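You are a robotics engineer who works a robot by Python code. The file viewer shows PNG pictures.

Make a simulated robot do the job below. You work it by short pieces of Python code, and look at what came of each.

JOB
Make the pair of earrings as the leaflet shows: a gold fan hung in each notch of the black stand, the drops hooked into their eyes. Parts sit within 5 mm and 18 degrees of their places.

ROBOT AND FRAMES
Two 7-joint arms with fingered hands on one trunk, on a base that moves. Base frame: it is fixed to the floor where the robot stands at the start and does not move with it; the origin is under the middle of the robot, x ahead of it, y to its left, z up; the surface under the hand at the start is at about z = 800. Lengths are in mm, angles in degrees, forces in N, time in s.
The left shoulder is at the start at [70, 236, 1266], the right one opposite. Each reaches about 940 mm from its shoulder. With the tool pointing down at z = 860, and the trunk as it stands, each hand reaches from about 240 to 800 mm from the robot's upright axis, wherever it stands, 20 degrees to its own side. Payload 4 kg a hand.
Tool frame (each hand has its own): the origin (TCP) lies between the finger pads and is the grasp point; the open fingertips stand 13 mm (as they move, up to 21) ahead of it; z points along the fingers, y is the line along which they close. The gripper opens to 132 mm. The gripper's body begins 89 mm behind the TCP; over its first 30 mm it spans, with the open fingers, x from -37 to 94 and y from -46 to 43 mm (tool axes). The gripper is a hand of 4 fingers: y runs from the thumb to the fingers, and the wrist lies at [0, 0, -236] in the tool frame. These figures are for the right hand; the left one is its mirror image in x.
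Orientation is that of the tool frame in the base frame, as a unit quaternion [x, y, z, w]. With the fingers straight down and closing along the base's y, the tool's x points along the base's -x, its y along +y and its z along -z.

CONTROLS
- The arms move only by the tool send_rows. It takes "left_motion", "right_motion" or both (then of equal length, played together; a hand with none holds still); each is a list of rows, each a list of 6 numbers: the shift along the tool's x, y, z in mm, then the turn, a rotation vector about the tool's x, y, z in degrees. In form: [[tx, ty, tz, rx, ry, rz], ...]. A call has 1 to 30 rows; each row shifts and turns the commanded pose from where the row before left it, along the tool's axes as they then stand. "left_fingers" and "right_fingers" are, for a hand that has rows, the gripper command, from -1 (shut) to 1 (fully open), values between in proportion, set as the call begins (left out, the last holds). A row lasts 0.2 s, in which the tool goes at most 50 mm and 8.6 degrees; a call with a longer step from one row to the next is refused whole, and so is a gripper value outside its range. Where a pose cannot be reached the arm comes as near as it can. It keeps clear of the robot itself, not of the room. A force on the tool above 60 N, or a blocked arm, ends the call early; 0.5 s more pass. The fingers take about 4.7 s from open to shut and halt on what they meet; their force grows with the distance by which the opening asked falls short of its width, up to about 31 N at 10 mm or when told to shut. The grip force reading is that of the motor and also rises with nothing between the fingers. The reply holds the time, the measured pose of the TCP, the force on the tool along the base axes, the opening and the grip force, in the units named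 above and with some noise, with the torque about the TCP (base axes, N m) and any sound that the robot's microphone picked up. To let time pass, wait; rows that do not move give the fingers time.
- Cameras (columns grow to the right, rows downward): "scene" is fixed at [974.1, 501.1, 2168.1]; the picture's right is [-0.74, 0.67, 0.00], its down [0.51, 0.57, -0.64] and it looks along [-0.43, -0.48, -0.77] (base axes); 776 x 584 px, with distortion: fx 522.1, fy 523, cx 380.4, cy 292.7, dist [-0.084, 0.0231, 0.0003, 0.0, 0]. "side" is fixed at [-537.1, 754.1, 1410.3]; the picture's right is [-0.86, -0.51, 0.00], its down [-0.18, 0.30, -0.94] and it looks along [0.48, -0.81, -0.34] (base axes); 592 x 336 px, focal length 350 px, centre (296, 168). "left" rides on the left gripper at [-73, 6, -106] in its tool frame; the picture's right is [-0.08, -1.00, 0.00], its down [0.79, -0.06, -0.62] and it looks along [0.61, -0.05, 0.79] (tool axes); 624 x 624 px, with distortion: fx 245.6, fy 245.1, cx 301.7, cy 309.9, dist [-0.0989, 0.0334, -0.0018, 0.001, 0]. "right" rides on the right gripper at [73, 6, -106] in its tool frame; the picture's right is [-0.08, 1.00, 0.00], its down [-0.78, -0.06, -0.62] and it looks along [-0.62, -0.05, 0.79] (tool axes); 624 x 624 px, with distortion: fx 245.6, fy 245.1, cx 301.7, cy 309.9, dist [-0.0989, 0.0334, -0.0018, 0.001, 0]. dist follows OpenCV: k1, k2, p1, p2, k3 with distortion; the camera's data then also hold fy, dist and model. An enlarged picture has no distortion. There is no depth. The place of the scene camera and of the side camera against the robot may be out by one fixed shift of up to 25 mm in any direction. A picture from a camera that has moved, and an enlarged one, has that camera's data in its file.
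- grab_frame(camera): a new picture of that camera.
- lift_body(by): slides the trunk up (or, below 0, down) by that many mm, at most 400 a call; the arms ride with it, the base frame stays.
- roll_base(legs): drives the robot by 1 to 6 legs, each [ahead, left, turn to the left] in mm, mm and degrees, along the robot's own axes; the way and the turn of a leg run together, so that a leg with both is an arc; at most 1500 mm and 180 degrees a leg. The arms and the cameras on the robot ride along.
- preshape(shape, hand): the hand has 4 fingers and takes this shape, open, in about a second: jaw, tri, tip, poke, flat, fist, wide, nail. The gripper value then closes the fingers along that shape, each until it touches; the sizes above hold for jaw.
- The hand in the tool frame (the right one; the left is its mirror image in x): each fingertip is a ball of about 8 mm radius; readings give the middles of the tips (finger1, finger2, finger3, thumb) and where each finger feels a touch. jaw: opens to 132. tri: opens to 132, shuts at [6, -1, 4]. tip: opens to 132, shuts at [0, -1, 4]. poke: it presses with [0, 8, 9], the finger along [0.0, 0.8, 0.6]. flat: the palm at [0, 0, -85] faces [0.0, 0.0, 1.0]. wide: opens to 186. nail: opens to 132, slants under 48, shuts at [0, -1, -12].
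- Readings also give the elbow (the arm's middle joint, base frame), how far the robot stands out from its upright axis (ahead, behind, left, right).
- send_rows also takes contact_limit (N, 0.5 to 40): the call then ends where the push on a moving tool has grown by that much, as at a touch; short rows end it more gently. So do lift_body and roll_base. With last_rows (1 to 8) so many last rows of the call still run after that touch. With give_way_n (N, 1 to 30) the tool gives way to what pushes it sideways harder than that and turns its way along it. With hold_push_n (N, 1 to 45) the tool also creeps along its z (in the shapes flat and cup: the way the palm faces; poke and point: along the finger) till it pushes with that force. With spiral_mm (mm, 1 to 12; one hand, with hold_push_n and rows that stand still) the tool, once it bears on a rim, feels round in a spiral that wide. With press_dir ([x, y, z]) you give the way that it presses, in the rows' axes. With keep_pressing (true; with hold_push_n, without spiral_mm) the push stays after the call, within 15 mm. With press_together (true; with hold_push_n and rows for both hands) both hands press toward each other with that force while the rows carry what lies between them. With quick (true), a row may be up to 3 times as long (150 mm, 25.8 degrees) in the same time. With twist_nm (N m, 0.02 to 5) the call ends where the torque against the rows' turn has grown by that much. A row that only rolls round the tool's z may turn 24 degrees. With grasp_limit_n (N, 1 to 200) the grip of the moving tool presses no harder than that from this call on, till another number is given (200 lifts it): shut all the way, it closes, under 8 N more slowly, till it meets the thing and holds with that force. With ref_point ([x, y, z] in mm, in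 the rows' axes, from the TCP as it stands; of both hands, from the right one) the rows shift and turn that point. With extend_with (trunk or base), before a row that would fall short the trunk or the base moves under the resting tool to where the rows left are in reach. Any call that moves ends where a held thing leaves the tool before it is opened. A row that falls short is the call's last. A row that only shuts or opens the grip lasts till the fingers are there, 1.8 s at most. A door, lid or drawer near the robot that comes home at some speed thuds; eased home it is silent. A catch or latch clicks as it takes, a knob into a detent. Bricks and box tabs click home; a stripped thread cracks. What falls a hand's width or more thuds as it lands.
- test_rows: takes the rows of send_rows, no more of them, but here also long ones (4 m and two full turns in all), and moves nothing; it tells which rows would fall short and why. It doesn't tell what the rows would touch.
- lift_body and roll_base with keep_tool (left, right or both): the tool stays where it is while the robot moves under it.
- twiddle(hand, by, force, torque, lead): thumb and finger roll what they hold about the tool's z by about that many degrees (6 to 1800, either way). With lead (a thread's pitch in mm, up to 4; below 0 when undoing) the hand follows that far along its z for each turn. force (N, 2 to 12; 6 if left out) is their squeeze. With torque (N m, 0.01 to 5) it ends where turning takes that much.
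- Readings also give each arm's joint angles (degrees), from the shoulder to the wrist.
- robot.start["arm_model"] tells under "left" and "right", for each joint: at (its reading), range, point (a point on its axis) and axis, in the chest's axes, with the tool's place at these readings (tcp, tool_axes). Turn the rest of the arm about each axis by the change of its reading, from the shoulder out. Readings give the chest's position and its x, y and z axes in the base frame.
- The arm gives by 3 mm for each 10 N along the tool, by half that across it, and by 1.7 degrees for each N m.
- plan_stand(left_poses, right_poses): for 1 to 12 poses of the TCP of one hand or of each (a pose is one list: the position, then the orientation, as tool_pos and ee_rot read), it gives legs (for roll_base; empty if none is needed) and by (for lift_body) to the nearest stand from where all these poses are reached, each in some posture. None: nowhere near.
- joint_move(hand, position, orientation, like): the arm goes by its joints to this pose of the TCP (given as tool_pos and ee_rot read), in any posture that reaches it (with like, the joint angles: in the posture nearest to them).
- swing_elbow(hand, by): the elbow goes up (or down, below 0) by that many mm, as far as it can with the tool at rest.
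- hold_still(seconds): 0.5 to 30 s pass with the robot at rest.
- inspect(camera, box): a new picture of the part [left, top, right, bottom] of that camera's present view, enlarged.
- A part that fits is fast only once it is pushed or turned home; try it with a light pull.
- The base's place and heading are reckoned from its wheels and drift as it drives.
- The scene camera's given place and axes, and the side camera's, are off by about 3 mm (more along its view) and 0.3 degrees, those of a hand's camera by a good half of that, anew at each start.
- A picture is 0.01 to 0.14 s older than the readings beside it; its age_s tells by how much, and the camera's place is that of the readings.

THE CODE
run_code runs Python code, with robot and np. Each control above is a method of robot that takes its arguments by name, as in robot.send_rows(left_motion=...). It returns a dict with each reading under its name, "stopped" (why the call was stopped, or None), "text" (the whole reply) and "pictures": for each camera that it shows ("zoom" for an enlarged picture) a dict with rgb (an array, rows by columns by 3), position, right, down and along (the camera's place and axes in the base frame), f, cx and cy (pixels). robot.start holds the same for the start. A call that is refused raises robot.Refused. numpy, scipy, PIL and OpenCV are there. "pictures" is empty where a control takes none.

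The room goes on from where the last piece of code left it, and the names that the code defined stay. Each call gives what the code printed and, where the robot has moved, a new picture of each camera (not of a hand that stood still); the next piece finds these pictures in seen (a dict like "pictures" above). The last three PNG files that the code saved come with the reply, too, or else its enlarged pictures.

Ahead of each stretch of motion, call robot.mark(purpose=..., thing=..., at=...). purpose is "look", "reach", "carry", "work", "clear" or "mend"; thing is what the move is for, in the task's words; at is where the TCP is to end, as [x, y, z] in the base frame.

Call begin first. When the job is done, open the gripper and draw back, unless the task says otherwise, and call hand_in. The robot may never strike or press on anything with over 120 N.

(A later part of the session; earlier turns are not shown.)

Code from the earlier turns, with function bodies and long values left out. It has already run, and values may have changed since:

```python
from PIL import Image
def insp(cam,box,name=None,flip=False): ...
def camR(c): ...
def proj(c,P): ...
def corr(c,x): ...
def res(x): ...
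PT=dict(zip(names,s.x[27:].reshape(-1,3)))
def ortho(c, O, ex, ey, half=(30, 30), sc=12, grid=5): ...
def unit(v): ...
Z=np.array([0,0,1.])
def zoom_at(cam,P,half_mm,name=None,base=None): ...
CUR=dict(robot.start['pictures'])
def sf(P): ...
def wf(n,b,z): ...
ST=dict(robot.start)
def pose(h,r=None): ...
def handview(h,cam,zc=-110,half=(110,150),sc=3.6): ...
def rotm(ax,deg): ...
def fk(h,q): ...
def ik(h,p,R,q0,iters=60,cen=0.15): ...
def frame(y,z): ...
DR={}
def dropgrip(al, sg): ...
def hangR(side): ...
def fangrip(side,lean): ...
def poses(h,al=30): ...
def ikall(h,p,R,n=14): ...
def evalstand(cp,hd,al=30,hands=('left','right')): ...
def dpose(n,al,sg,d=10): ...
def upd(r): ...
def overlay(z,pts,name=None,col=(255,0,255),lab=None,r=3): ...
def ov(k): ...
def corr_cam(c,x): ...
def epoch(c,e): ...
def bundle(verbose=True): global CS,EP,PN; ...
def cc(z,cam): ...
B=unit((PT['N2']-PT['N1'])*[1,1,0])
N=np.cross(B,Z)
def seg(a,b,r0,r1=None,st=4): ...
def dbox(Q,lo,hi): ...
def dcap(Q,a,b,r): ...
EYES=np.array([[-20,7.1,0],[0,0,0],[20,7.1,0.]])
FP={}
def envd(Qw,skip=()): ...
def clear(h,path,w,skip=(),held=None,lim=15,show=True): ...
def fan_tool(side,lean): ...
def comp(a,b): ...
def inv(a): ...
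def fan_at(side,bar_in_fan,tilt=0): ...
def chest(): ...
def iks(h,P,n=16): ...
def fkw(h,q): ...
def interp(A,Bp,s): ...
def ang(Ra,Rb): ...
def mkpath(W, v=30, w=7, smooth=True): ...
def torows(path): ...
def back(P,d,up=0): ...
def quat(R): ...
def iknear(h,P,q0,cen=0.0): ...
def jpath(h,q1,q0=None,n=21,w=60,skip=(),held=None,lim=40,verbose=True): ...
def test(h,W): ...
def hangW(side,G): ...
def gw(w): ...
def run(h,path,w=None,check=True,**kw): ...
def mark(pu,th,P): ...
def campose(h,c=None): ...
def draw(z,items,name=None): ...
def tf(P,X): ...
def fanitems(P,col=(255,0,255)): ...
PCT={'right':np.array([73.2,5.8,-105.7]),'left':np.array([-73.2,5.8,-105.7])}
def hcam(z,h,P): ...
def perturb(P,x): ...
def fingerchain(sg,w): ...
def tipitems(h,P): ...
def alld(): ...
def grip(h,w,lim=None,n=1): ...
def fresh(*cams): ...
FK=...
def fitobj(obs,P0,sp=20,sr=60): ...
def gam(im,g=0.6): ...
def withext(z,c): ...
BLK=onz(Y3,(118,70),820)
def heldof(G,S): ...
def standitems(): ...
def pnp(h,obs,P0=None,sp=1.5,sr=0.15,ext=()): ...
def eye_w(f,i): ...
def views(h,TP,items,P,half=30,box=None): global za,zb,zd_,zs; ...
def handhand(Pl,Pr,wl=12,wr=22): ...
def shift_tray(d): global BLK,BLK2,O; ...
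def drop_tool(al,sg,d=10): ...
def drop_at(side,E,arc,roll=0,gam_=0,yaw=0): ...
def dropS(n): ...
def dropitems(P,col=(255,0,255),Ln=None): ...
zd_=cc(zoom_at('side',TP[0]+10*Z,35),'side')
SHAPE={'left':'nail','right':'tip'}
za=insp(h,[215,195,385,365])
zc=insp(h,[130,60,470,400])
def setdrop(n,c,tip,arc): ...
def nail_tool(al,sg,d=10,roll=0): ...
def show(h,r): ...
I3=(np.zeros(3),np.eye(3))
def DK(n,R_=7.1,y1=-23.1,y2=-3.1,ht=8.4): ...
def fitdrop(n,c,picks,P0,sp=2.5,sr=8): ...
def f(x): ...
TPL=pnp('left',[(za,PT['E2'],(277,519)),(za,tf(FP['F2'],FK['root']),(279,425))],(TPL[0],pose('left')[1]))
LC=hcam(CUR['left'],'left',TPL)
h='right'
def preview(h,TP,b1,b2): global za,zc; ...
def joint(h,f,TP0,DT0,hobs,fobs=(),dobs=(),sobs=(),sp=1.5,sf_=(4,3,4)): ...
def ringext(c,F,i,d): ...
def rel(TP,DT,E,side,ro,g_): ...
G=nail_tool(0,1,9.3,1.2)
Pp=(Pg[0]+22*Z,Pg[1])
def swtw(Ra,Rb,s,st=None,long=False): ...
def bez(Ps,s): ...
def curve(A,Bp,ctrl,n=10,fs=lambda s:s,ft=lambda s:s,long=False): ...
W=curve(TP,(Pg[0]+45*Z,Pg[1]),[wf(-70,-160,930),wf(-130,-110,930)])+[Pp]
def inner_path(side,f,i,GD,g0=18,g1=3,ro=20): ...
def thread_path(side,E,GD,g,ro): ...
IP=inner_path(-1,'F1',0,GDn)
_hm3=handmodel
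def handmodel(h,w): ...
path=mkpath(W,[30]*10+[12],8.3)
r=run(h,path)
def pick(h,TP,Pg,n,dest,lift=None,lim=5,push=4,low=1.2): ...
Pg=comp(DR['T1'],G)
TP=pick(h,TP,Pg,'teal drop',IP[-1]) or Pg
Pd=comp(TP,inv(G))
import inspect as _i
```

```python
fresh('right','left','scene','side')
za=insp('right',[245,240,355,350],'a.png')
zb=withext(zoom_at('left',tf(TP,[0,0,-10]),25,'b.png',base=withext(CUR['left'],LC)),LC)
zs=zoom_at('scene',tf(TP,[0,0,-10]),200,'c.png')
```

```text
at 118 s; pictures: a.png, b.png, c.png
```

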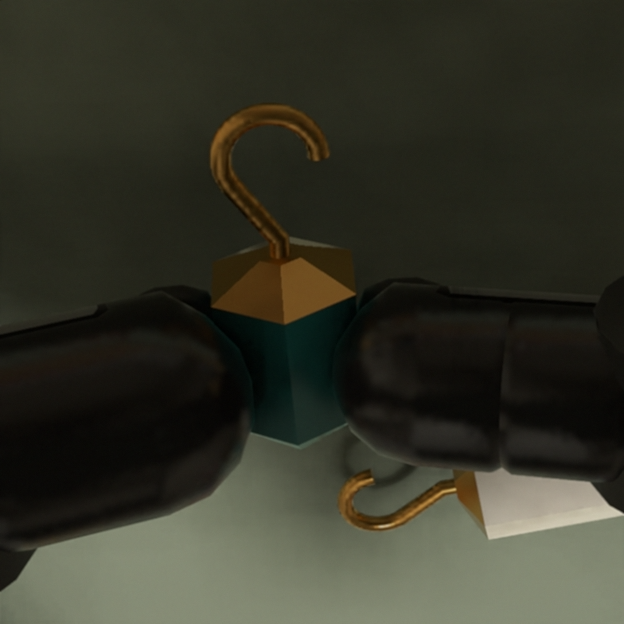

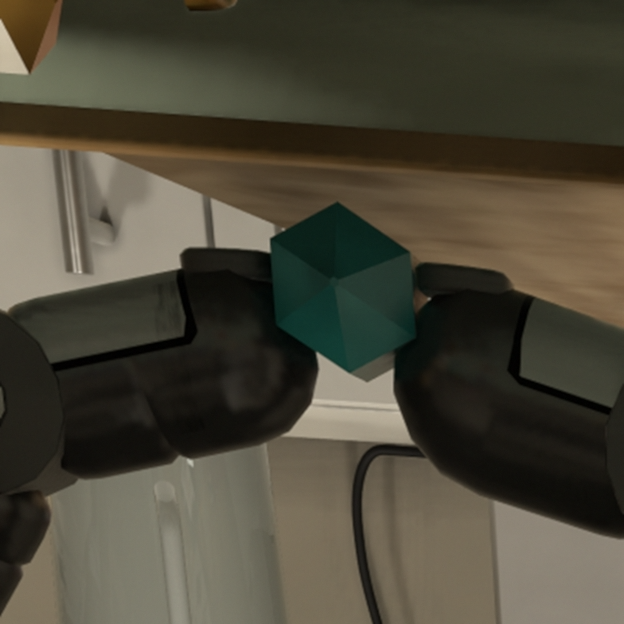

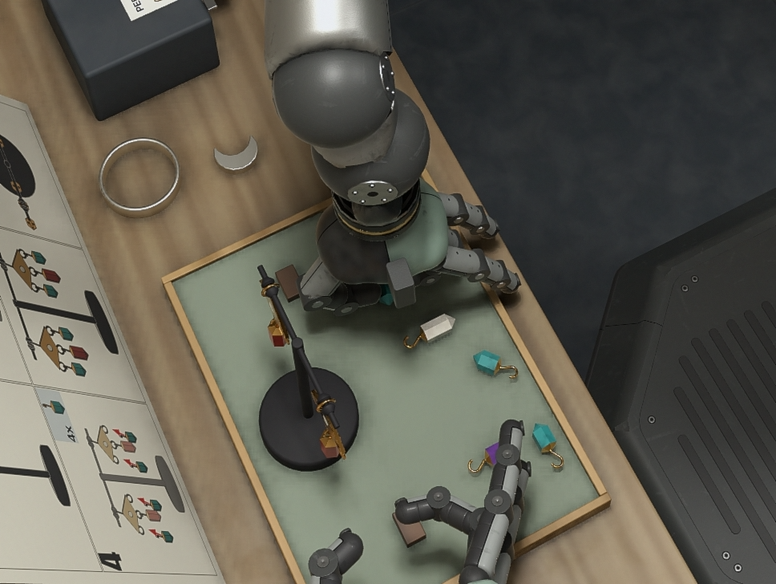

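```python
picks={'ut':(285,324),'u-':(212,304),'u+':(356,295),'u-b':(213,260),'u+b':(353,250),'lt':(299,446),'ht':(318,158)}
DT=fitdrop('T1',hcam(za,h,I3),picks,inv(G))
print(DT, inv(G))
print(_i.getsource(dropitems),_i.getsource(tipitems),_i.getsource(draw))
its=dropitems('T1',comp(TP,DT))+tipitems(h,TP) if False else None
```

```text
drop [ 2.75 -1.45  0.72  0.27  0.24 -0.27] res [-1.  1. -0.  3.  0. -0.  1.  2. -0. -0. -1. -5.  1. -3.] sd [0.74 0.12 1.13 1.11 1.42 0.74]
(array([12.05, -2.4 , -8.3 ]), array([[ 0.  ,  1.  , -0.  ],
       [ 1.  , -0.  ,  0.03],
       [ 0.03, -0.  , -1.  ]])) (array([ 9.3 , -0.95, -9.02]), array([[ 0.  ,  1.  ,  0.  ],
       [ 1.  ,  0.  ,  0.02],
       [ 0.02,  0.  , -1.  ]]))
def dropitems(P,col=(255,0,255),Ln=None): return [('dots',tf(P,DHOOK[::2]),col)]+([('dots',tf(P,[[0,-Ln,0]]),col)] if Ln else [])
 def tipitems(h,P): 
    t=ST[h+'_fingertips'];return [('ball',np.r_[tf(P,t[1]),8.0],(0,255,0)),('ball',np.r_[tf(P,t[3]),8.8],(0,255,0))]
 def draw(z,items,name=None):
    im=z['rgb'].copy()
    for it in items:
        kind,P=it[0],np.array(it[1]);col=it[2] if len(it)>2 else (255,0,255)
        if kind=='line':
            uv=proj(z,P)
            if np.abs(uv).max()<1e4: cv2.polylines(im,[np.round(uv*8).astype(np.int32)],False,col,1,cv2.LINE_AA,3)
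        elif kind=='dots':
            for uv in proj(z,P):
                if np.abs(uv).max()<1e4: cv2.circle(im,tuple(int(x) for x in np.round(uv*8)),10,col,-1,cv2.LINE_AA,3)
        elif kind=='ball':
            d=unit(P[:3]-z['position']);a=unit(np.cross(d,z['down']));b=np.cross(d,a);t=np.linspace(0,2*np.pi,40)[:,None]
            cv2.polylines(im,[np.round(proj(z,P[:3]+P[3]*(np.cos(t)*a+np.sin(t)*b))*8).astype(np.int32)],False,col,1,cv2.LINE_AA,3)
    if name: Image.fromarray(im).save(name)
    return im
at 118 s; pictures: none, as the robot has not moved
```

```python
print(ST['right_fingertips'])
K=DK('T1')
def dit(n,P): K=DK(n);return dropitems(P,Ln=29 if n[0]=='R' else 21.5)+[('dots',tf(P,[K[k] for k in('lt','l+','l-','l+b','l-b','ut','u+','u-','u+b','u-b')]),(255,255,0))]
its=dit('T1',comp(TP,DT))+tipitems(h,TP)
Image.fromarray(np.hstack([draw(hcam(za,h,TP),its),draw(zb,its)])).save('a.png')
```

```text
[[23.2, 86.8, 0.2], [0.2, 8.7, -11.2], [-22.9, 85.9, -0.4], [0.4, -15.2, -12.7]]
at 118 s; pictures: a.png
```

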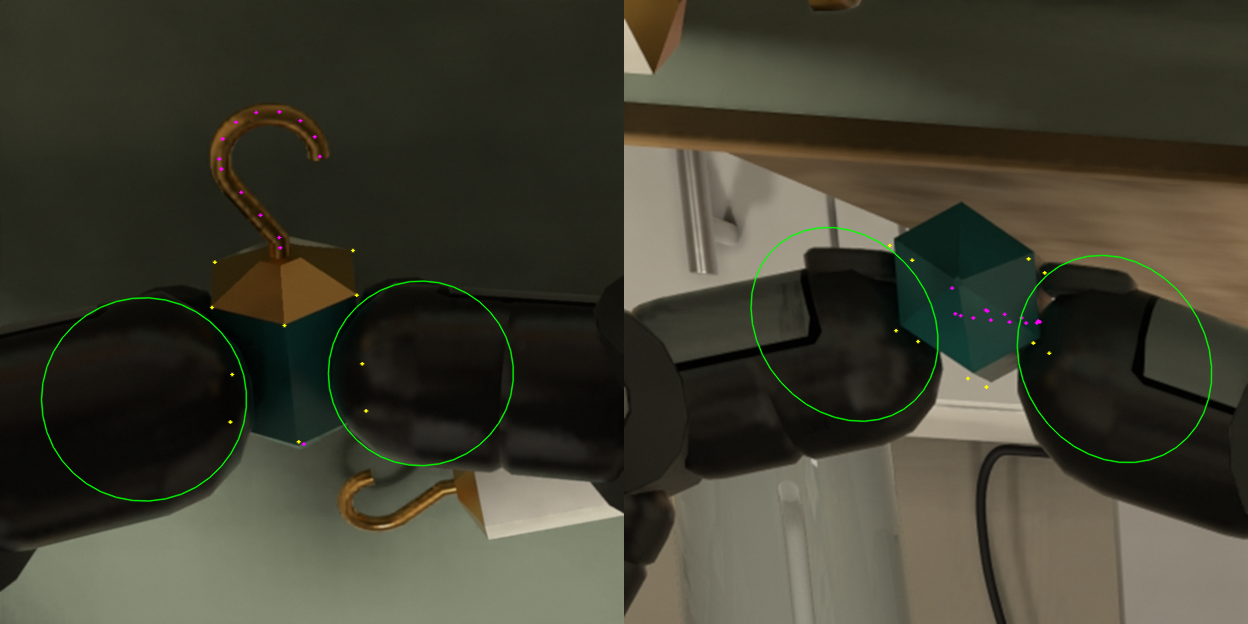

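```python
rd=unit(DT[0]-PCT[h]);DT=(DT[0]+2.0*rd,DT[1]);print(DT)
GD=inv(DT);side=-1;f='F1'
print(list(DR), sf(DR['R1'][0]), [sf(eye_w('F1',i)) for i in range(3)])
HELD=heldof(GD,dropS('T1'))
def inner_path(side,f,i,GD,g0=22,g1=3,ro=20,ru=8,dz=-49,de=-16):
    E=eye_w(f,i);o=side*B;e0=-side*N
    A=lambda de0,do,dz,ro_,g:comp(drop_at(side,E+de0*e0+do*o+dz*Z,(0,0),ro_,g),GD)
    return [A(de-3,60,dz+17,ru/2,g0+6),A(de-2,42,dz,ru,g0),A(de-2,-8,dz,ru,g0),A(de,-6,-27,(ru+ro)/2,(g0+g1)/2+2),comp(drop_at(side,E,(-10,-3),ro,g1),GD)]
for g0,ru,dz,g1 in[(18,0,-47,3),(22,8,-49,3),(24,8,-52,3),(26,5,-50,3),(24,5,-50,0),(30,5,-52,3)]:
    IP=inner_path(side,f,0,GD,g0,g1,20,ru,dz);print(g0,ru,dz,g1)
    pth=mkpath(IP,4,2);print(len(pth));clear(h,pth,6,skip=('T1',),held=HELD,lim=9)
E=eye_w(f,0)
clear(h,mkpath([IP[-1]]+thread_path(side,E,GD,3,20),2,4),6,skip=('T1',),lim=12);
```

```text
(array([10.99, -2.55, -6.61]), array([[ 0.  ,  1.  , -0.  ],
       [ 1.  , -0.  ,  0.03],
       [ 0.03, -0.  , -1.  ]]))
['T1', 'T2', 'T3', 'T4', 'R2', 'R1'] [ -0.13 -43.91 890.83] [array([  0.28, -24.  , 913.88]), array([ -0.13, -43.91, 906.53]), array([ -0.5 , -63.99, 913.38])]
18 0 -47 3
34
  clear: finger-R1 1.5@29, thumb-R1 3.2@33, held-F1 4.9@32, held-R1 5.5@32, finger-F1 6.4@33, block-rim 6.8@14, palm-box 7.3@7, block-blocks 7.9@20, nail-F1 8.7@33
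22 8 -49 3
34
  clear: finger-R1 1.6@29, thumb-R1 3.2@33, held-F1 4.9@32, held-R1 5.4@31, finger-F1 6.4@33, nail-F1 8.7@33
24 8 -52 3
35
  clear: finger-R1 1.4@25, thumb-R1 3.2@34, held-F1 4.9@33, held-R1 5.3@32, finger-F1 6.4@34, held-sbase 8.5@19, nail-F1 8.7@34
26 5 -50 3
35
  clear: finger-R1 0.8@24, thumb-R1 3.2@34, held-F1 4.9@33, held-R1 5.3@32, finger-F1 6.4@34, nail-F1 8.7@34
24 5 -50 0
36
  clear: finger-R1 1.4@25, thumb-R1 4.1@35, held-F1 4.9@34, held-R1 6.4@33, finger-F1 6.7@35, nail-F1 8.7@35
30 5 -52 3
37
  clear: finger-R1 0.2@25, thumb-R1 3.2@36, held-F1 4.9@35, held-R1 5.1@34, finger-F1 6.4@36, cam-bar 8.0@20, nail-F1 8.7@36
  clear: thumb-R1 -0.7@5, finger-R1 4.4@0, finger-F1 6.4@0, thumb-F1 8.1@5, nail-F1 8.7@0
at 118 s; pictures: none, as the robot has not moved
```

```python
za0=za;zb0=zb
r=upd(robot.hold_still(seconds=1.5));show(h,r)
fresh('right','left')
za=insp('right',[245,240,355,350]);zb=withext(zoom_at('left',tf(TP,[0,0,-10]),25,base=withext(CUR['left'],LC)),LC)
d1=np.clip(128+2*(za['rgb'].astype(int)-za0['rgb']),0,255).astype(np.uint8);d2=np.clip(128+2*(zb['rgb'].astype(int)-zb0['rgb']),0,255).astype(np.uint8)
Image.fromarray(np.hstack([d1,d2])).save('a.png')
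IP=inner_path(side,f,0,GD,22,1,20,8,-49)
C=curve(TP,IP[0],[wf(-120,-80,930),wf(-100,-170,930)],ft=lambda s:min(1,s*1.1))
pth=mkpath(C+IP[1:2],20,6);print(len(pth));clear(h,mkpath(C+IP[1:],5,2),6,skip=('T1',),held=HELD,lim=12)
print(np.array([sf(tf(P,DT[0])) for P in pth]).round(0))
print(test(h,pth));print(test(h,C+IP[1:]+thread_path(side,E,GD,1,20)))
print(min(handhand(TPL,P) for P in mkpath(C+IP[1:],10,4)))
```

```text
119.3 [-90.47 -52.31 831.7 ] w 6.2 gf 4.8 F [0.3, -0.5, 1.2] [0.02, 0.08, -0.14] 
  tips [[22.7, 83.8, 1.4], [0.2, 8.7, -11.2], [-23.6, 84.5, 1.4], [0.4, -15.2, -12.7]] touch [None, [0.1, 4.0, -6.3], None, [0.4, -8.0, -6.2]] 
   []
35
  clear: finger-R1 1.8@115, spare-bar 3.7@73, thumb-R1 3.8@124, held-F1 4.9@123, held-R1 6.1@122, finger-F1 6.7@124, nail-F1 8.7@124, held-sbase 11.1@111
[[ -90.  -64.  838.]
 [ -91.  -65.  842.]
 [ -95.  -69.  850.]
 [ -98.  -72.  857.]
 [-101.  -75.  865.]
 [-103.  -78.  871.]
 [-106.  -82.  877.]
 [-108.  -85.  883.]
 [-109.  -89.  887.]
 [-110.  -92.  892.]
 [-112.  -95.  896.]
 [-112.  -98.  900.]
 [-112. -102.  903.]
 [-112. -105.  906.]
 [-111. -108.  909.]
 [-110. -110.  911.]
 [-109. -112.  913.]
 [-107. -115.  914.]
 [-104. -116.  915.]
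 [-102. -118.  915.]
 [ -99. -120.  916.]
 [ -95. -120.  915.]
 [ -91. -121.  915.]
 [ -87. -121.  914.]
 [ -82. -121.  912.]
 [ -76. -120.  910.]
 [ -71. -118.  908.]
 [ -65. -117.  905.]
 [ -58. -114.  902.]
 [ -51. -111.  898.]
 [ -44. -108.  894.]
 [ -33. -100.  886.]
 [ -20.  -90.  876.]
 [ -17.  -76.  863.]
 [ -17.  -69.  857.]]
Traceback (most recent call last):
  File "code91", line 11, in <module>
    print(test(h,pth));print(test(h,C+IP[1:]+thread_path(side,E,GD,1,20)))
          ~~~~^^^^^^^
  File "code28", line 3, in test
    t=robot.test_rows(**{h+'_motion':torows(W)})['text'];return t.split('\n')[0]
      ~~~~~~~~~~~~~~~^^^^^^^^^^^^^^^^^^^^^^^^^^^
Refused: the rows must be a list of 1 to 30 entries
at 119 s; pictures: scene, side, a.png
```

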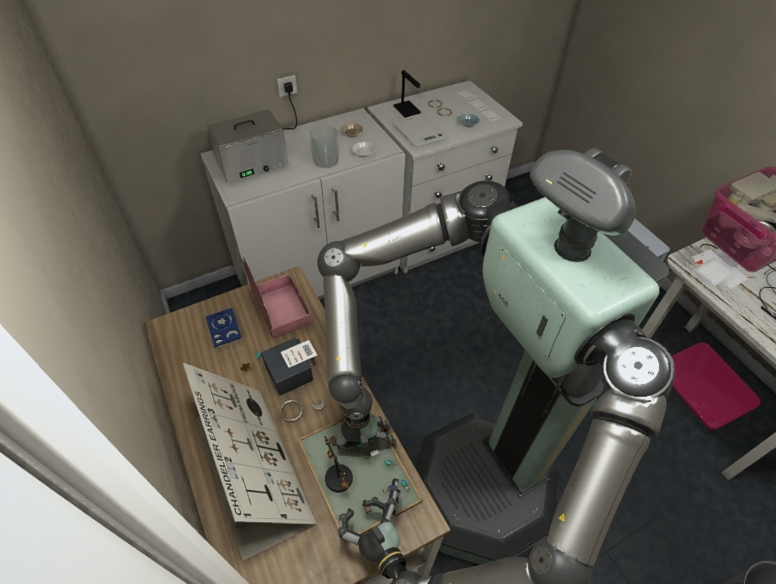

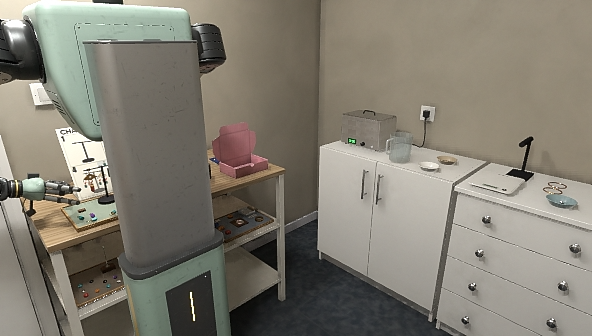

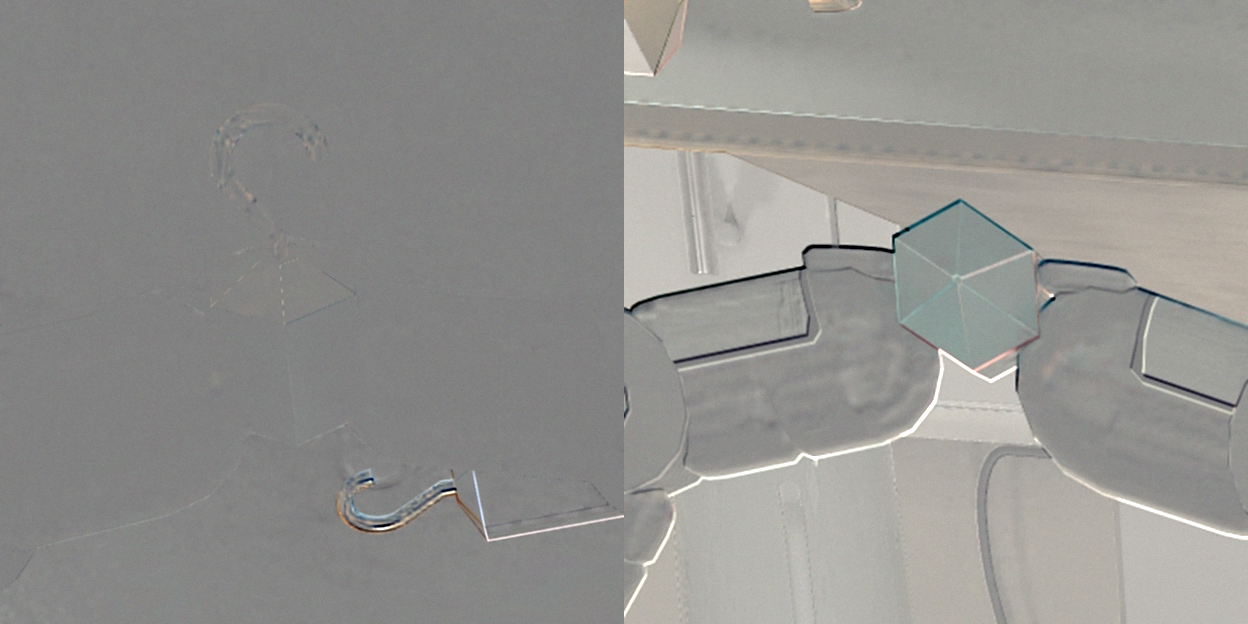

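```python
for c1,c2,k in[((-120,-80,930),(-100,-170,930),1.1),((-120,-90,925),(-110,-195,925),1.1),((-125,-90,925),(-120,-180,920),1.2),((-110,-100,925),(-90,-200,920),1.15)]:
    C=curve(TP,IP[0],[wf(*c1),wf(*c2)],ft=lambda s:min(1,s*k))
    print(c1,c2,k);clear(h,mkpath(C,5,2),6,skip=('T1',),held=HELD,lim=20)
    print(test(h,C+IP[1:]+thread_path(side,E,GD,1,20)), np.array([sf(tf(P,DT[0])) for P in C])[:,1].min())
print([handhand(TPL,P) for P in IP])
```

```text
(-120, -80, 930) (-100, -170, 930) 1.1
  clear: spare-bar 3.7@74, spare-rim 16.4@0, spare-F1 18.5@59, held-floor 19.8@0
every row is in reach -121.27093759408874
(-120, -90, 925) (-110, -195, 925) 1.1
  clear: spare-bar 16.4@74, spare-rim 16.4@0, held-floor 19.8@0
every row is in reach -134.18593759408873
(-125, -90, 925) (-120, -180, 920) 1.2
  clear: spare-rim 16.4@0, spare-bar 17.6@76, held-floor 19.8@0
every row is in reach -126.30365641885804
(-110, -100, 925) (-90, -200, 920) 1.15
  clear: spare-rim 16.4@0, spare-bar 17.6@71, held-floor 19.8@0
every row is in reach -138.12046749242992
[np.float64(197.95339830643812), np.float64(181.08647186045226), np.float64(134.05057196054668), np.float64(128.0004981238793), np.float64(127.26804423464304)]
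at 119 s; pictures: scene, side
```

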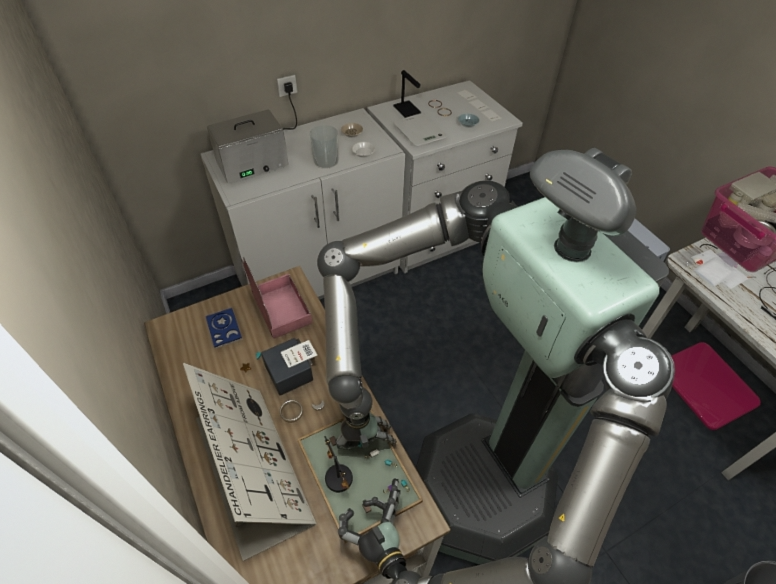

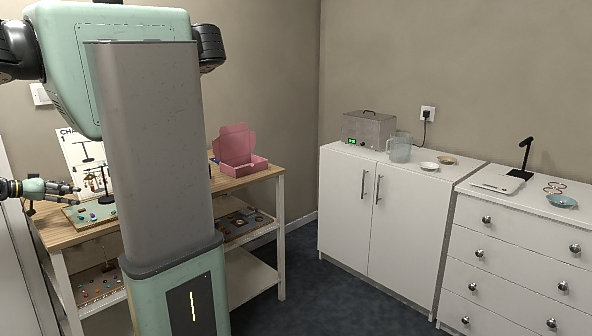

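```python
C=curve(TP,IP[0],[wf(-125,-90,925),wf(-120,-180,920)],ft=lambda s:min(1,s*1.2))
pth=mkpath(C+IP[1:2],[22]*10+[12],7.6);print(len(pth))
del DR['T1']
mark('carry','teal drop',thread_path(side,E,GD,1,20)[-1])
r=run(h,pth);show(h,r);TP=IP[1]
def allit(): return fanitems(FP['F1'])+fanitems(FP['F2'])+alld()+standitems()
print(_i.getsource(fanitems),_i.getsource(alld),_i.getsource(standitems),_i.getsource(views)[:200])
```

```text
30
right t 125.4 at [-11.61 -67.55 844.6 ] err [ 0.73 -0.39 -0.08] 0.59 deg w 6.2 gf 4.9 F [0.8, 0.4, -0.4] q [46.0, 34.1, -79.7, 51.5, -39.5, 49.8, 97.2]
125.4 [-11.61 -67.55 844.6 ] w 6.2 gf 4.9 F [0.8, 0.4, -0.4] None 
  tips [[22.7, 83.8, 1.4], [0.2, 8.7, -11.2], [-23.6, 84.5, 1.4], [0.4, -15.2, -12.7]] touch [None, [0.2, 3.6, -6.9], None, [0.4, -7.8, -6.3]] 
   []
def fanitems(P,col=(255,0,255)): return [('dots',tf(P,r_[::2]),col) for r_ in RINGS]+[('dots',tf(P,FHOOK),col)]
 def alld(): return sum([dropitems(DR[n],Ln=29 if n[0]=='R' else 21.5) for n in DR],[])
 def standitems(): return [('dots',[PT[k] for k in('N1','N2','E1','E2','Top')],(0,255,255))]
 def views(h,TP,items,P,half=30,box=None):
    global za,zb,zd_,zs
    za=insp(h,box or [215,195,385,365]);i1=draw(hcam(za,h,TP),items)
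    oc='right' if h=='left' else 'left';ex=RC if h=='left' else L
at 125 s; pictures: scene, right, side
```

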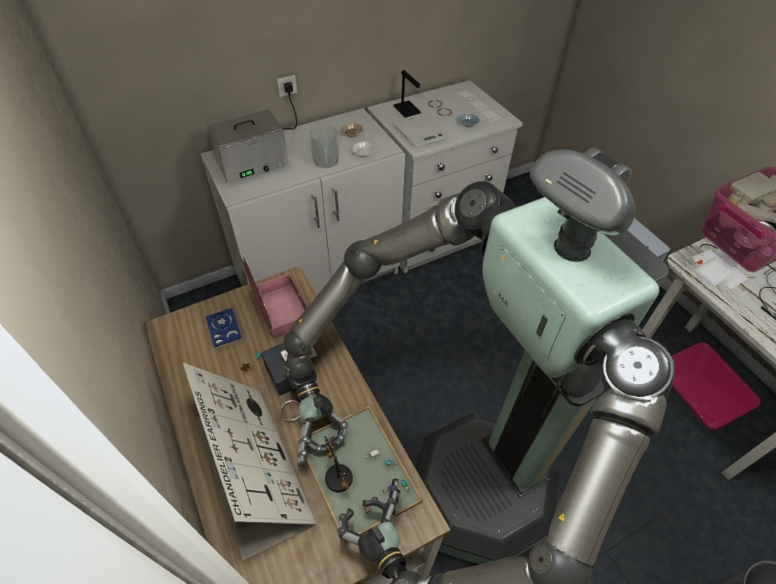

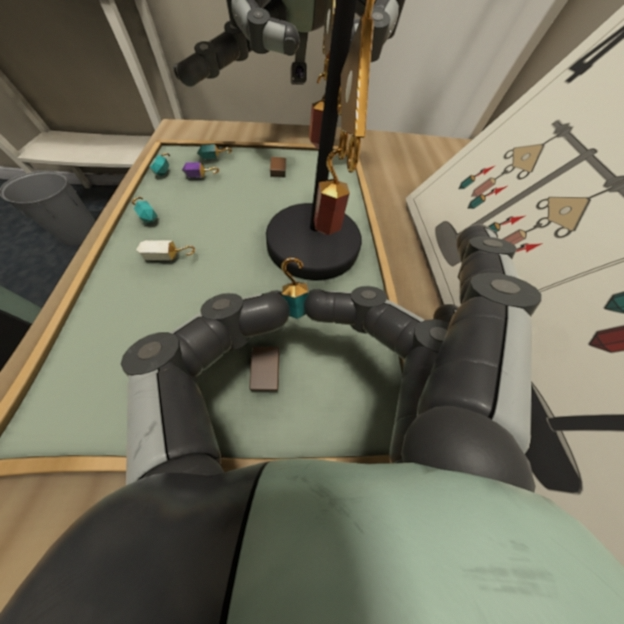

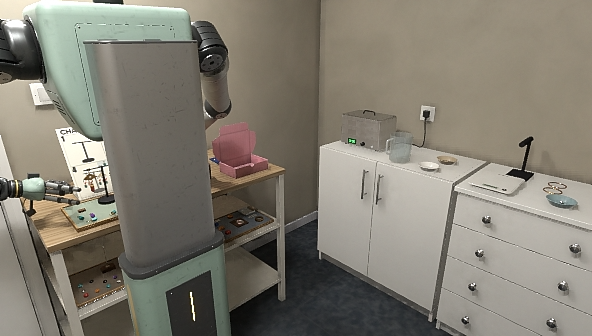

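```python
fresh('left')
its=allit()+dit('T1',comp(TP,DT))+tipitems(h,TP)
views(h,TP,its,wf(-8,-50,875),50,[210,120,430,340])
```

```text
at 125 s; pictures: a.png, b.png, c.png
```

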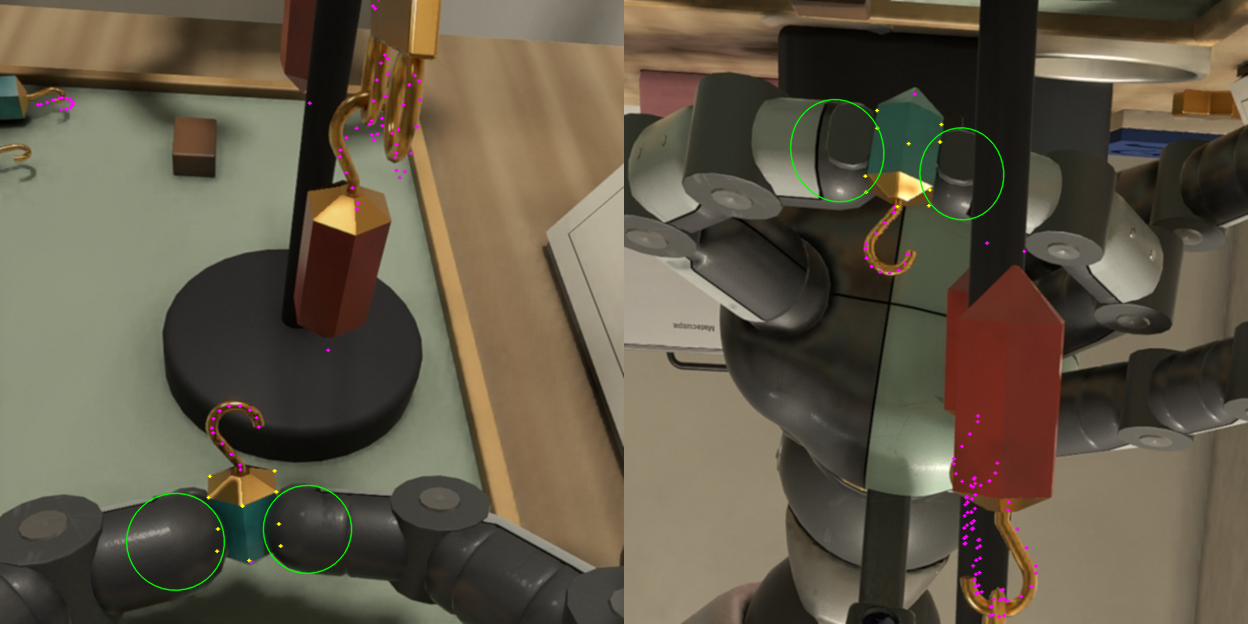

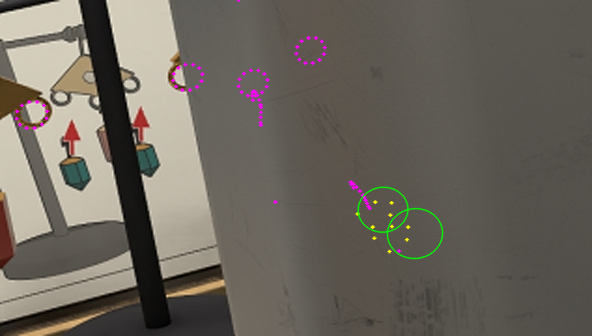

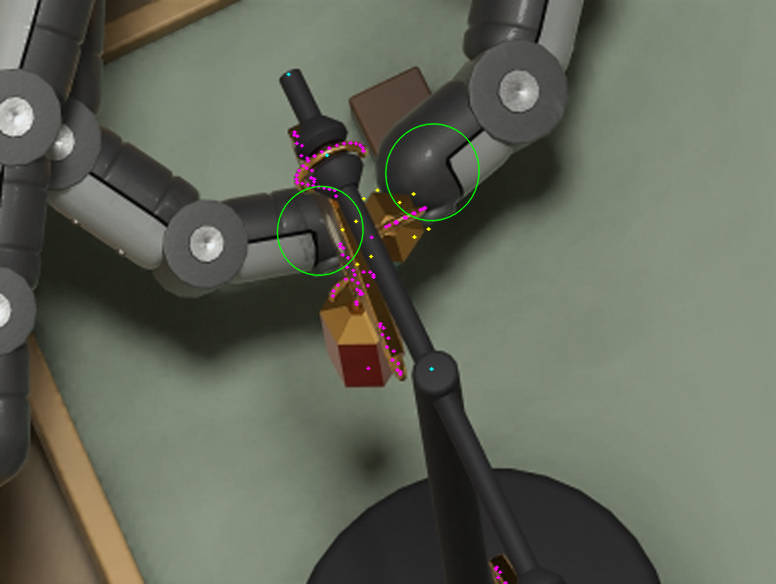

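```python
TP=pnp(h,[(za,DR['R1'][0],(353,188)),(za,eye_w('F1',2)-4.7*Z,(397,153))],TP,ext=[(zb,tf(DT,[0,-21.5,0]),(291,88)),(zb,tf(DT,K['ht']),(287,253)),(zs,np.array(ST['right_fingertips'][3]),(423,164))])
IP=inner_path(side,f,0,GD,22,1,20,8,-49)
IP[-1]=(IP[-1][0]+1.0*B-1*N,IP[-1][1])
W=[TP]+IP[2:]
clear(h,mkpath(W,3,2),6,held=HELD,lim=10)
r=run(h,mkpath(W,[12,8,6],4));show(h,r);TP=W[-1]
fresh('left')
its=allit()+dit('T1',comp(TP,DT))+tipitems(h,TP)
views(h,TP,its,E-6*Z-4*N,28)
```

```text
pnp right dNBZ [ 0.39 -2.4  -0.87] [-0.04 -0.03 -0.01] res [ 0.6  3.2 -2.  -1.1  0.8  1.  -0.6 -2.   1.3 -0.1] sd [0.22 0.35 0.28]
  clear: finger-R1 1.8@24, thumb-R1 5.2@36, held-F1 5.8@35, finger-F1 5.9@36, held-R1 6.3@9, nail-F1 8.8@36
right t 128.3 at [ -0.47 -14.64 892.4 ] err [ 1.    2.23 -0.74] 0.60 deg w 6.2 gf 5.5 F [-0.7, -0.5, -0.1] q [44.6, 24.0, -79.9, 37.8, -30.3, 72.8, 89.8]
128.3 [ -0.47 -14.64 892.4 ] w 6.2 gf 5.5 F [-0.7, -0.5, -0.1] None 
  tips [[22.7, 83.8, 1.4], [0.2, 8.7, -11.2], [-23.6, 84.5, 1.4], [0.4, -15.2, -12.7]] touch [None, [-0.7, 4.7, -5.6], None, [-0.8, -8.3, -5.3]] 
   []
at 128 s; pictures: scene, right, side, a.png, b.png, c.png
```

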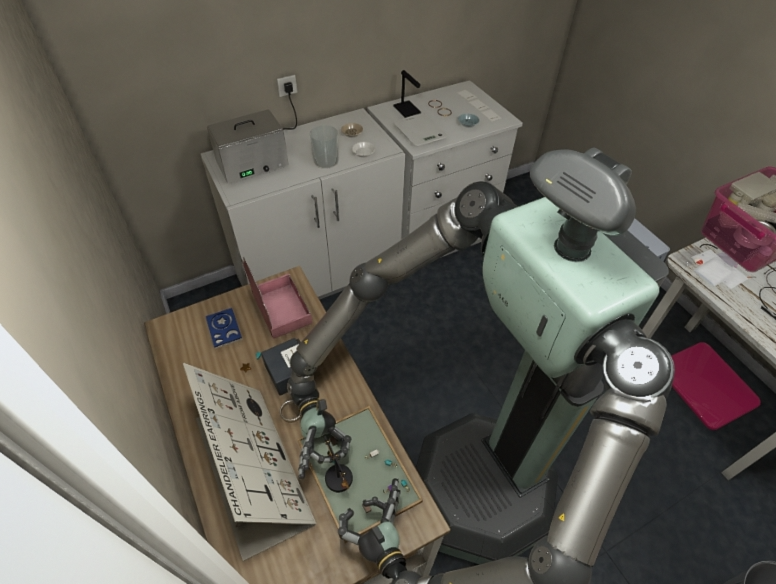

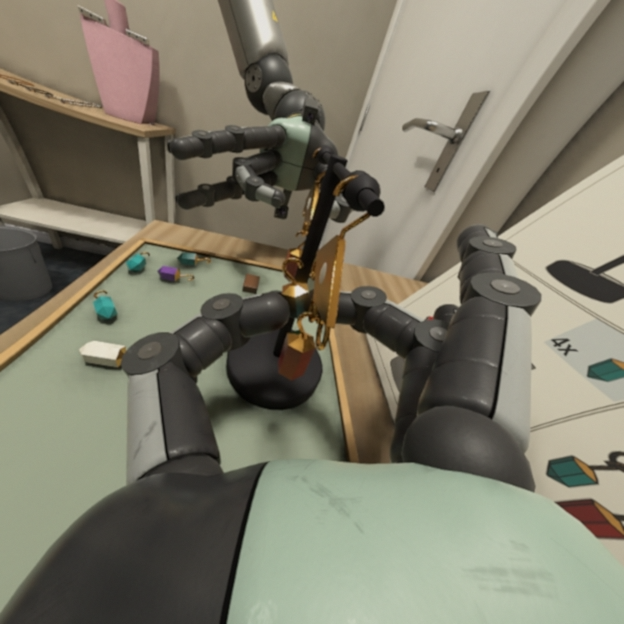

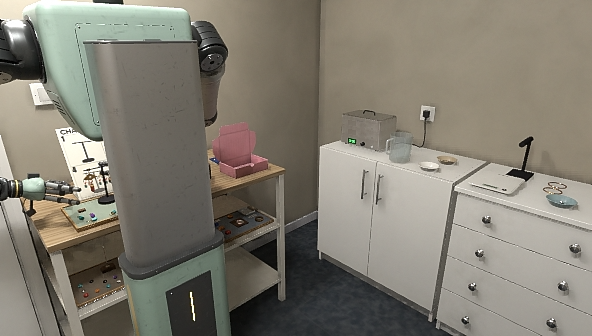

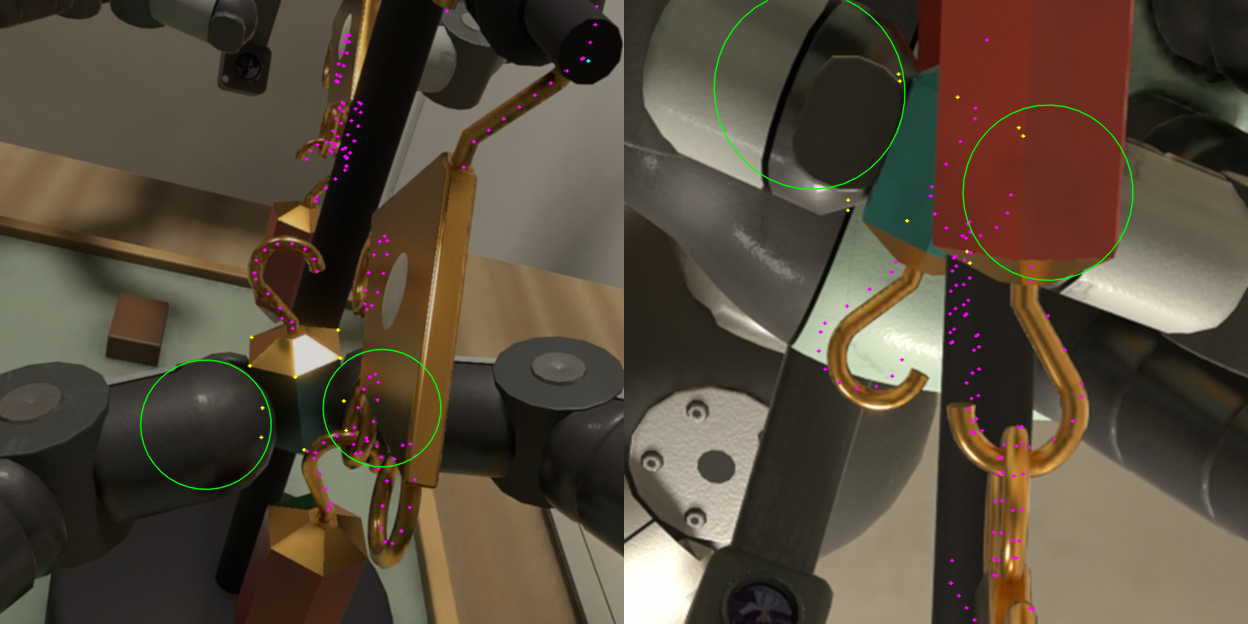

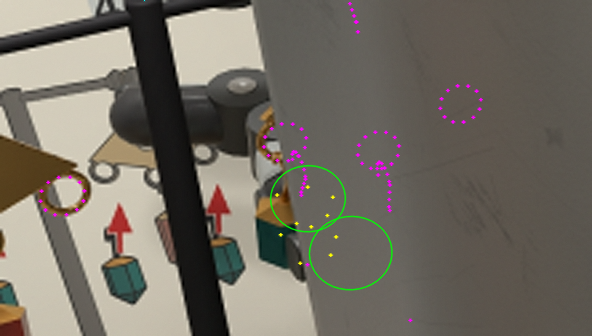

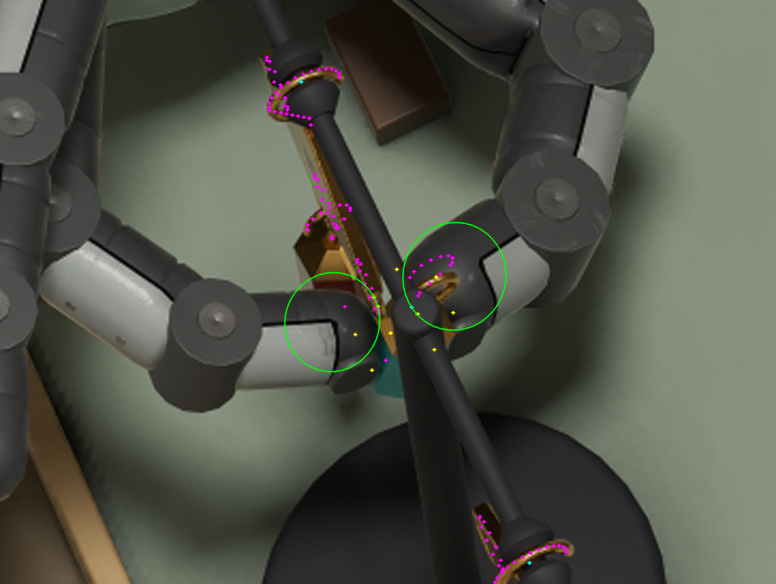

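```python
print({k:np.round(v,1).tolist() for k,v in FK.items()});print({k:sf(PT[k]).round(1).tolist() for k in('N1','N2','E1','E2','Top')})
za_,zb_,zd0,zs_=za,zb,zd_,zs
zc=insp(h,[272,250,376,354])
zs=cc(zoom_at('scene',E-4*N,14),'scene')
zd_=cc(zoom_at('side',E-4*N-10*Z,20),'side')
Image.fromarray(gam(zc['rgb'],0.7)).save('a.png');Image.fromarray(gam(zs['rgb'],0.7)).save('b.png');Image.fromarray(gam(zd_['rgb'],0.8)).save('c.png')
```

```text
{'e0': [20.0, 7.1, 0.0], 'e1': [0, 0, 0], 'e2': [-20.0, 7.1, 0.0], 'p': [0.0, 16.7, 1.4], 'root': [0.0, 30.6, 0.0], 'top': [0.0, 49.5, 0.0], 'tip': [0.0, 42.8, 6.3], 'c0': [23.7, 13.5, 1.2], 'c2': [-23.7, 13.5, 1.2], 'm0': [23.7, 13.5, 0.0], 'm2': [-23.7, 13.5, 0.0]}
{'N1': [-0.0, -45.1, 952.6], 'N2': [-0.0, 45.1, 952.6], 'E1': [-0.0, -62.0, 952.3], 'E2': [0.2, 62.1, 952.8], 'Top': [-0.1, -0.1, 956.3]}
at 128 s; pictures: a.png, b.png, c.png
```

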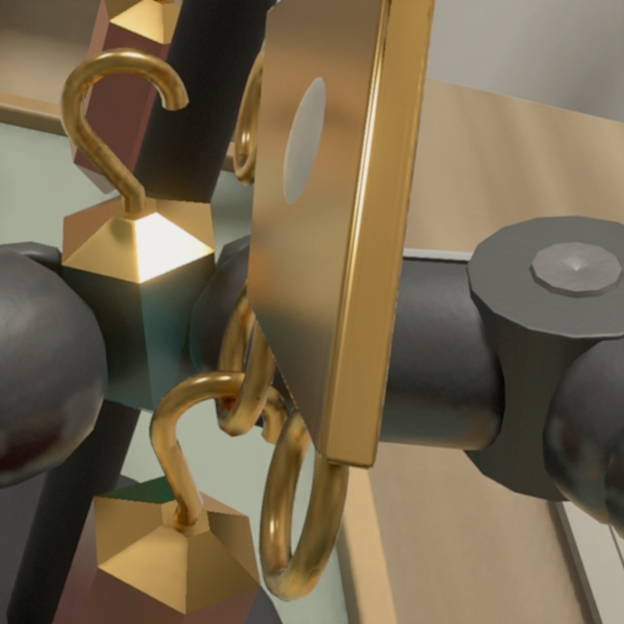

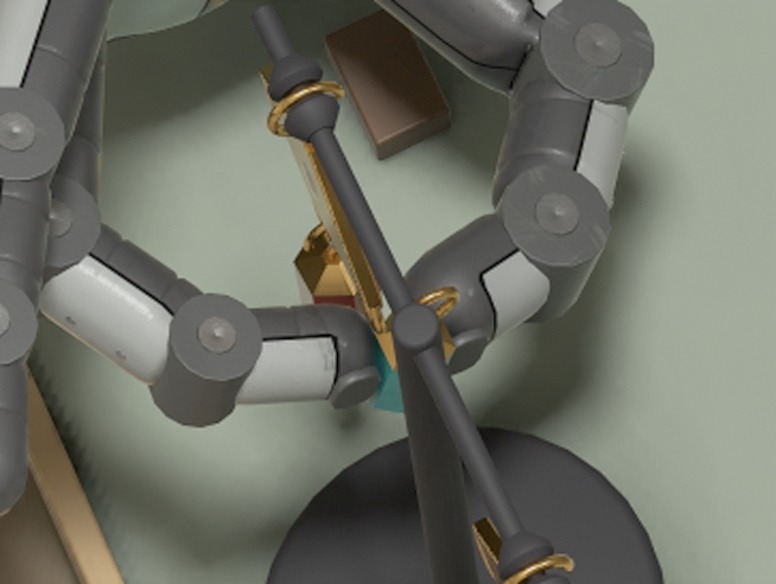

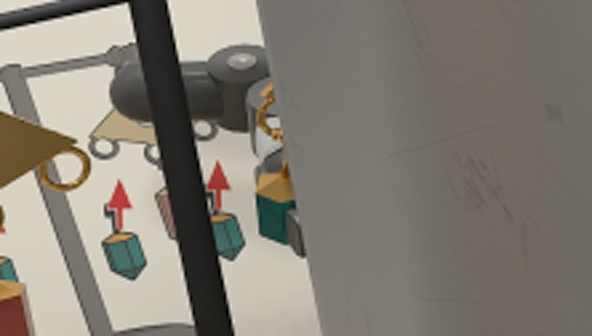

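```python
picks={'ut':(137,281),'u-':(63,264),'u+':(214,252),'u-b':(65,217),'u+b':(211,202),'lt':(152,412),'ht':(175,106)}
DT2=fitdrop('T1',hcam(zc,h,I3),picks,DT,sp=0.7)
sgn=np.sign(FP[f][1][:,2]@-N);print(sgn)
c=hcam(zc,h,TP)
def hookext(c,P,d):
    t=np.linspace(0,np.radians(225),200);Q=np.c_[4*np.cos(t),8.7+4*np.sin(t),0*t];return Q[np.argmax(proj(c,tf(P,Q))@np.array(d))]
hobs=[(zc,[0,16.7,1.4*sgn],(305,141)),(zc,'m0',(350,463)),(zc,[-23.7,13.5,1.2*sgn],(267,13)),(zc,ringext(c,FP[f],0,[-.15,1]),(287,585)),(zc,ringext(c,FP[f],1,[-.15,1]),(235,425)),(zc,ringext(c,FP[f],2,[-.15,1]),(245,176))]
print([np.round(o[1],1) for o in hobs[3:]])
PD=comp(TP,DT2)
dobs=[(zb,K['ht'],(297,373),.25),(zb,hookext(zb,PD,[-1,0]),(213,358),.25),(zb,hookext(zb,PD,[0,1]),(258,401),.25),(zs,hookext(zs,PD,[1,-.4]),(456,295),.3)]
T2_,F2_,D2_=joint(h,f,TP,DT2,hobs,dobs=dobs,sobs=[(za,PT['E1'],(590,50))],sp=2.5)
rel(T2_,D2_,tf(F2_,EYES[0]),side,20,1)
its=fanitems(F2_)+alld()+standitems()+dit('T1',comp(T2_,D2_))+tipitems(h,T2_)
Image.fromarray(gam(np.hstack([draw(hcam(zc,h,T2_),its),draw(zb,its)]),0.8)).save('a.png');draw(zs,its,'b.png');draw(zd_,its,'c.png');print(D2_)
```

```text
drop [ 0.2   0.03 -0.4  -0.41 -0.74 -0.01] res [ 1.  1. -1. -0. -1. -0.  1.  0. -1.  4.  0. -7.  0. -1.] sd [0.37 0.08 0.58 1.01 1.39 0.61]
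1.0
[array([23.4,  3.8,  0. ]), array([ 3.1, -3.6,  0. ]), array([-17.6,   3.1,   0. ])]
tool [ 1.83  4.12 -0.23] fan [0.16 0.91 0.6 ] [ 0.29 -0.65  0.68 -0.22] res [-0.3  0.4 -0.1 -0.1  0.1 -0.8  0.3  0.4 -0.4  0.5  0.4  0.  -0.1 -1.  -0.5 -0.4 -0.8 -0.1 -1.9  0.1 -1.1  1.9]
arc rel eye (N,B,Z) [-9.64  3.43 -3.64] planned [-10.    -0.05  -3.  ] eye [  0.67 -22.88 914.59]
(array([11.3 , -2.5 , -7.19]), array([[ 0.  ,  1.  ,  0.01],
       [ 1.  , -0.  ,  0.02],
       [ 0.02,  0.01, -1.  ]]))
at 128 s; pictures: a.png, b.png, c.png
```

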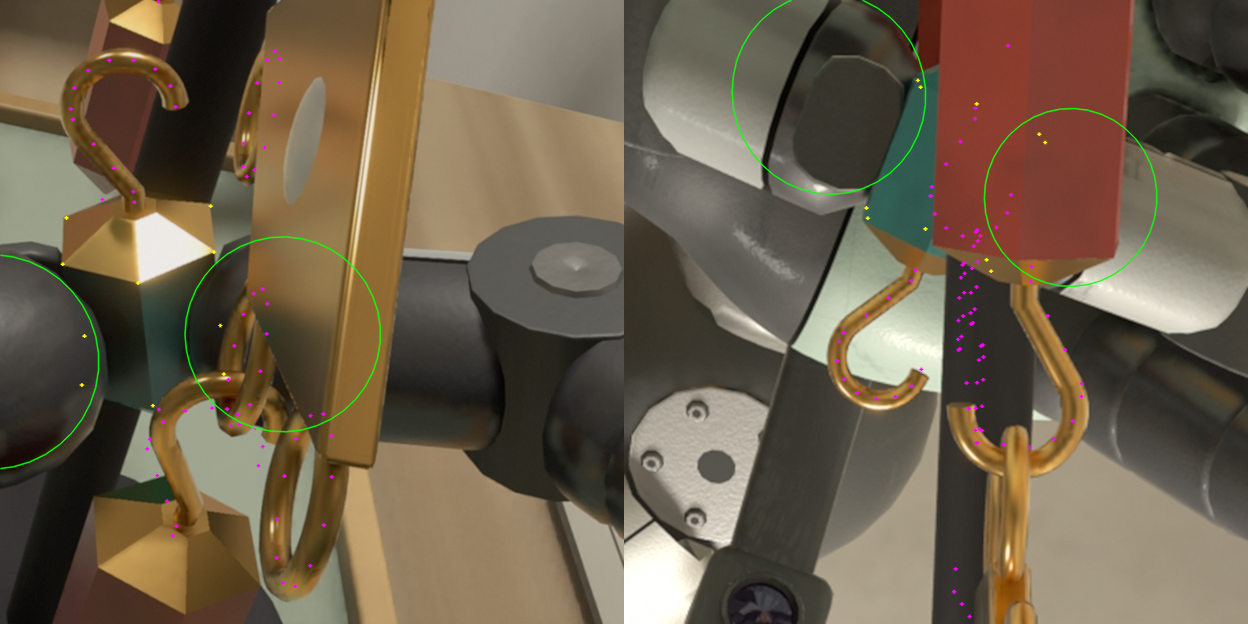

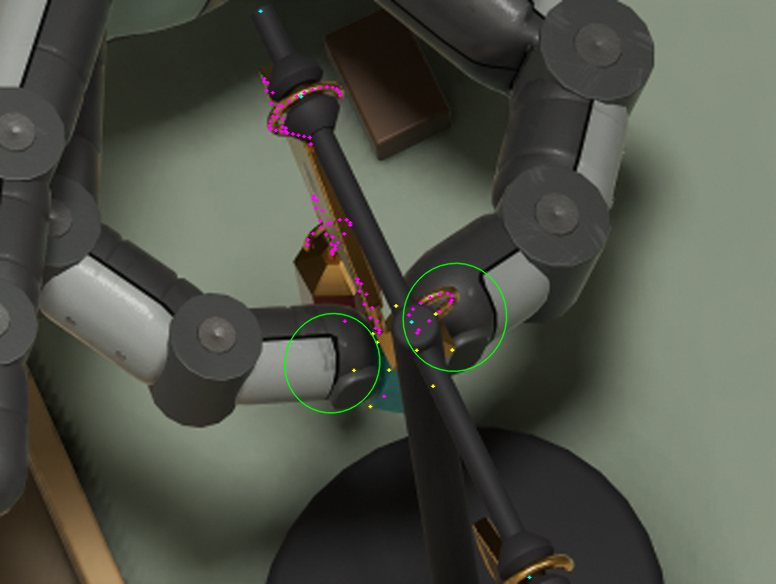

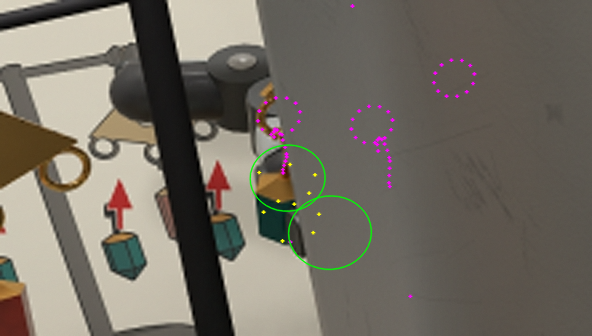

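```python
TP,DT=T2_,D2_;GD=inv(DT);FP[f]=F2_;E=eye_w(f,0);DR['R1']=drop_at(-1,eye_w('F1',1),(0,-7))
TH=thread_path(side,E,GD,1,20)
W=[TP,comp(drop_at(side,E,(-8,-2.9),20,1),GD),TH[0]]
r=run(h,mkpath(W,2.2,5.5));show(h,r);TP=W[-1]
fresh('left')
its=allit()+dit('T1',comp(TP,DT))
views(h,TP,its,E-6*Z-4*N,20,[272,250,376,354])
```

```text
right t 130.2 at [  3.39 -17.84 894.7 ] err [-0.52 -1.85  0.9 ] 0.58 deg w 6.2 gf 4.2 F [0.2, -0.5, 0.1] q [45.7, 23.1, -81.5, 35.4, -29.8, 74.8, 90.4]
130.2 [  3.39 -17.84 894.7 ] w 6.2 gf 4.2 F [0.2, -0.5, 0.1] None 
  tips [[22.7, 83.8, 1.4], [0.2, 8.7, -11.2], [-23.6, 84.5, 1.4], [0.4, -15.2, -12.7]] touch [None, [0.4, 5.1, -5.9], None, [0.0, -8.1, -6.3]] 
   []
at 130 s; pictures: scene, right, side, a.png, b.png, c.png
```

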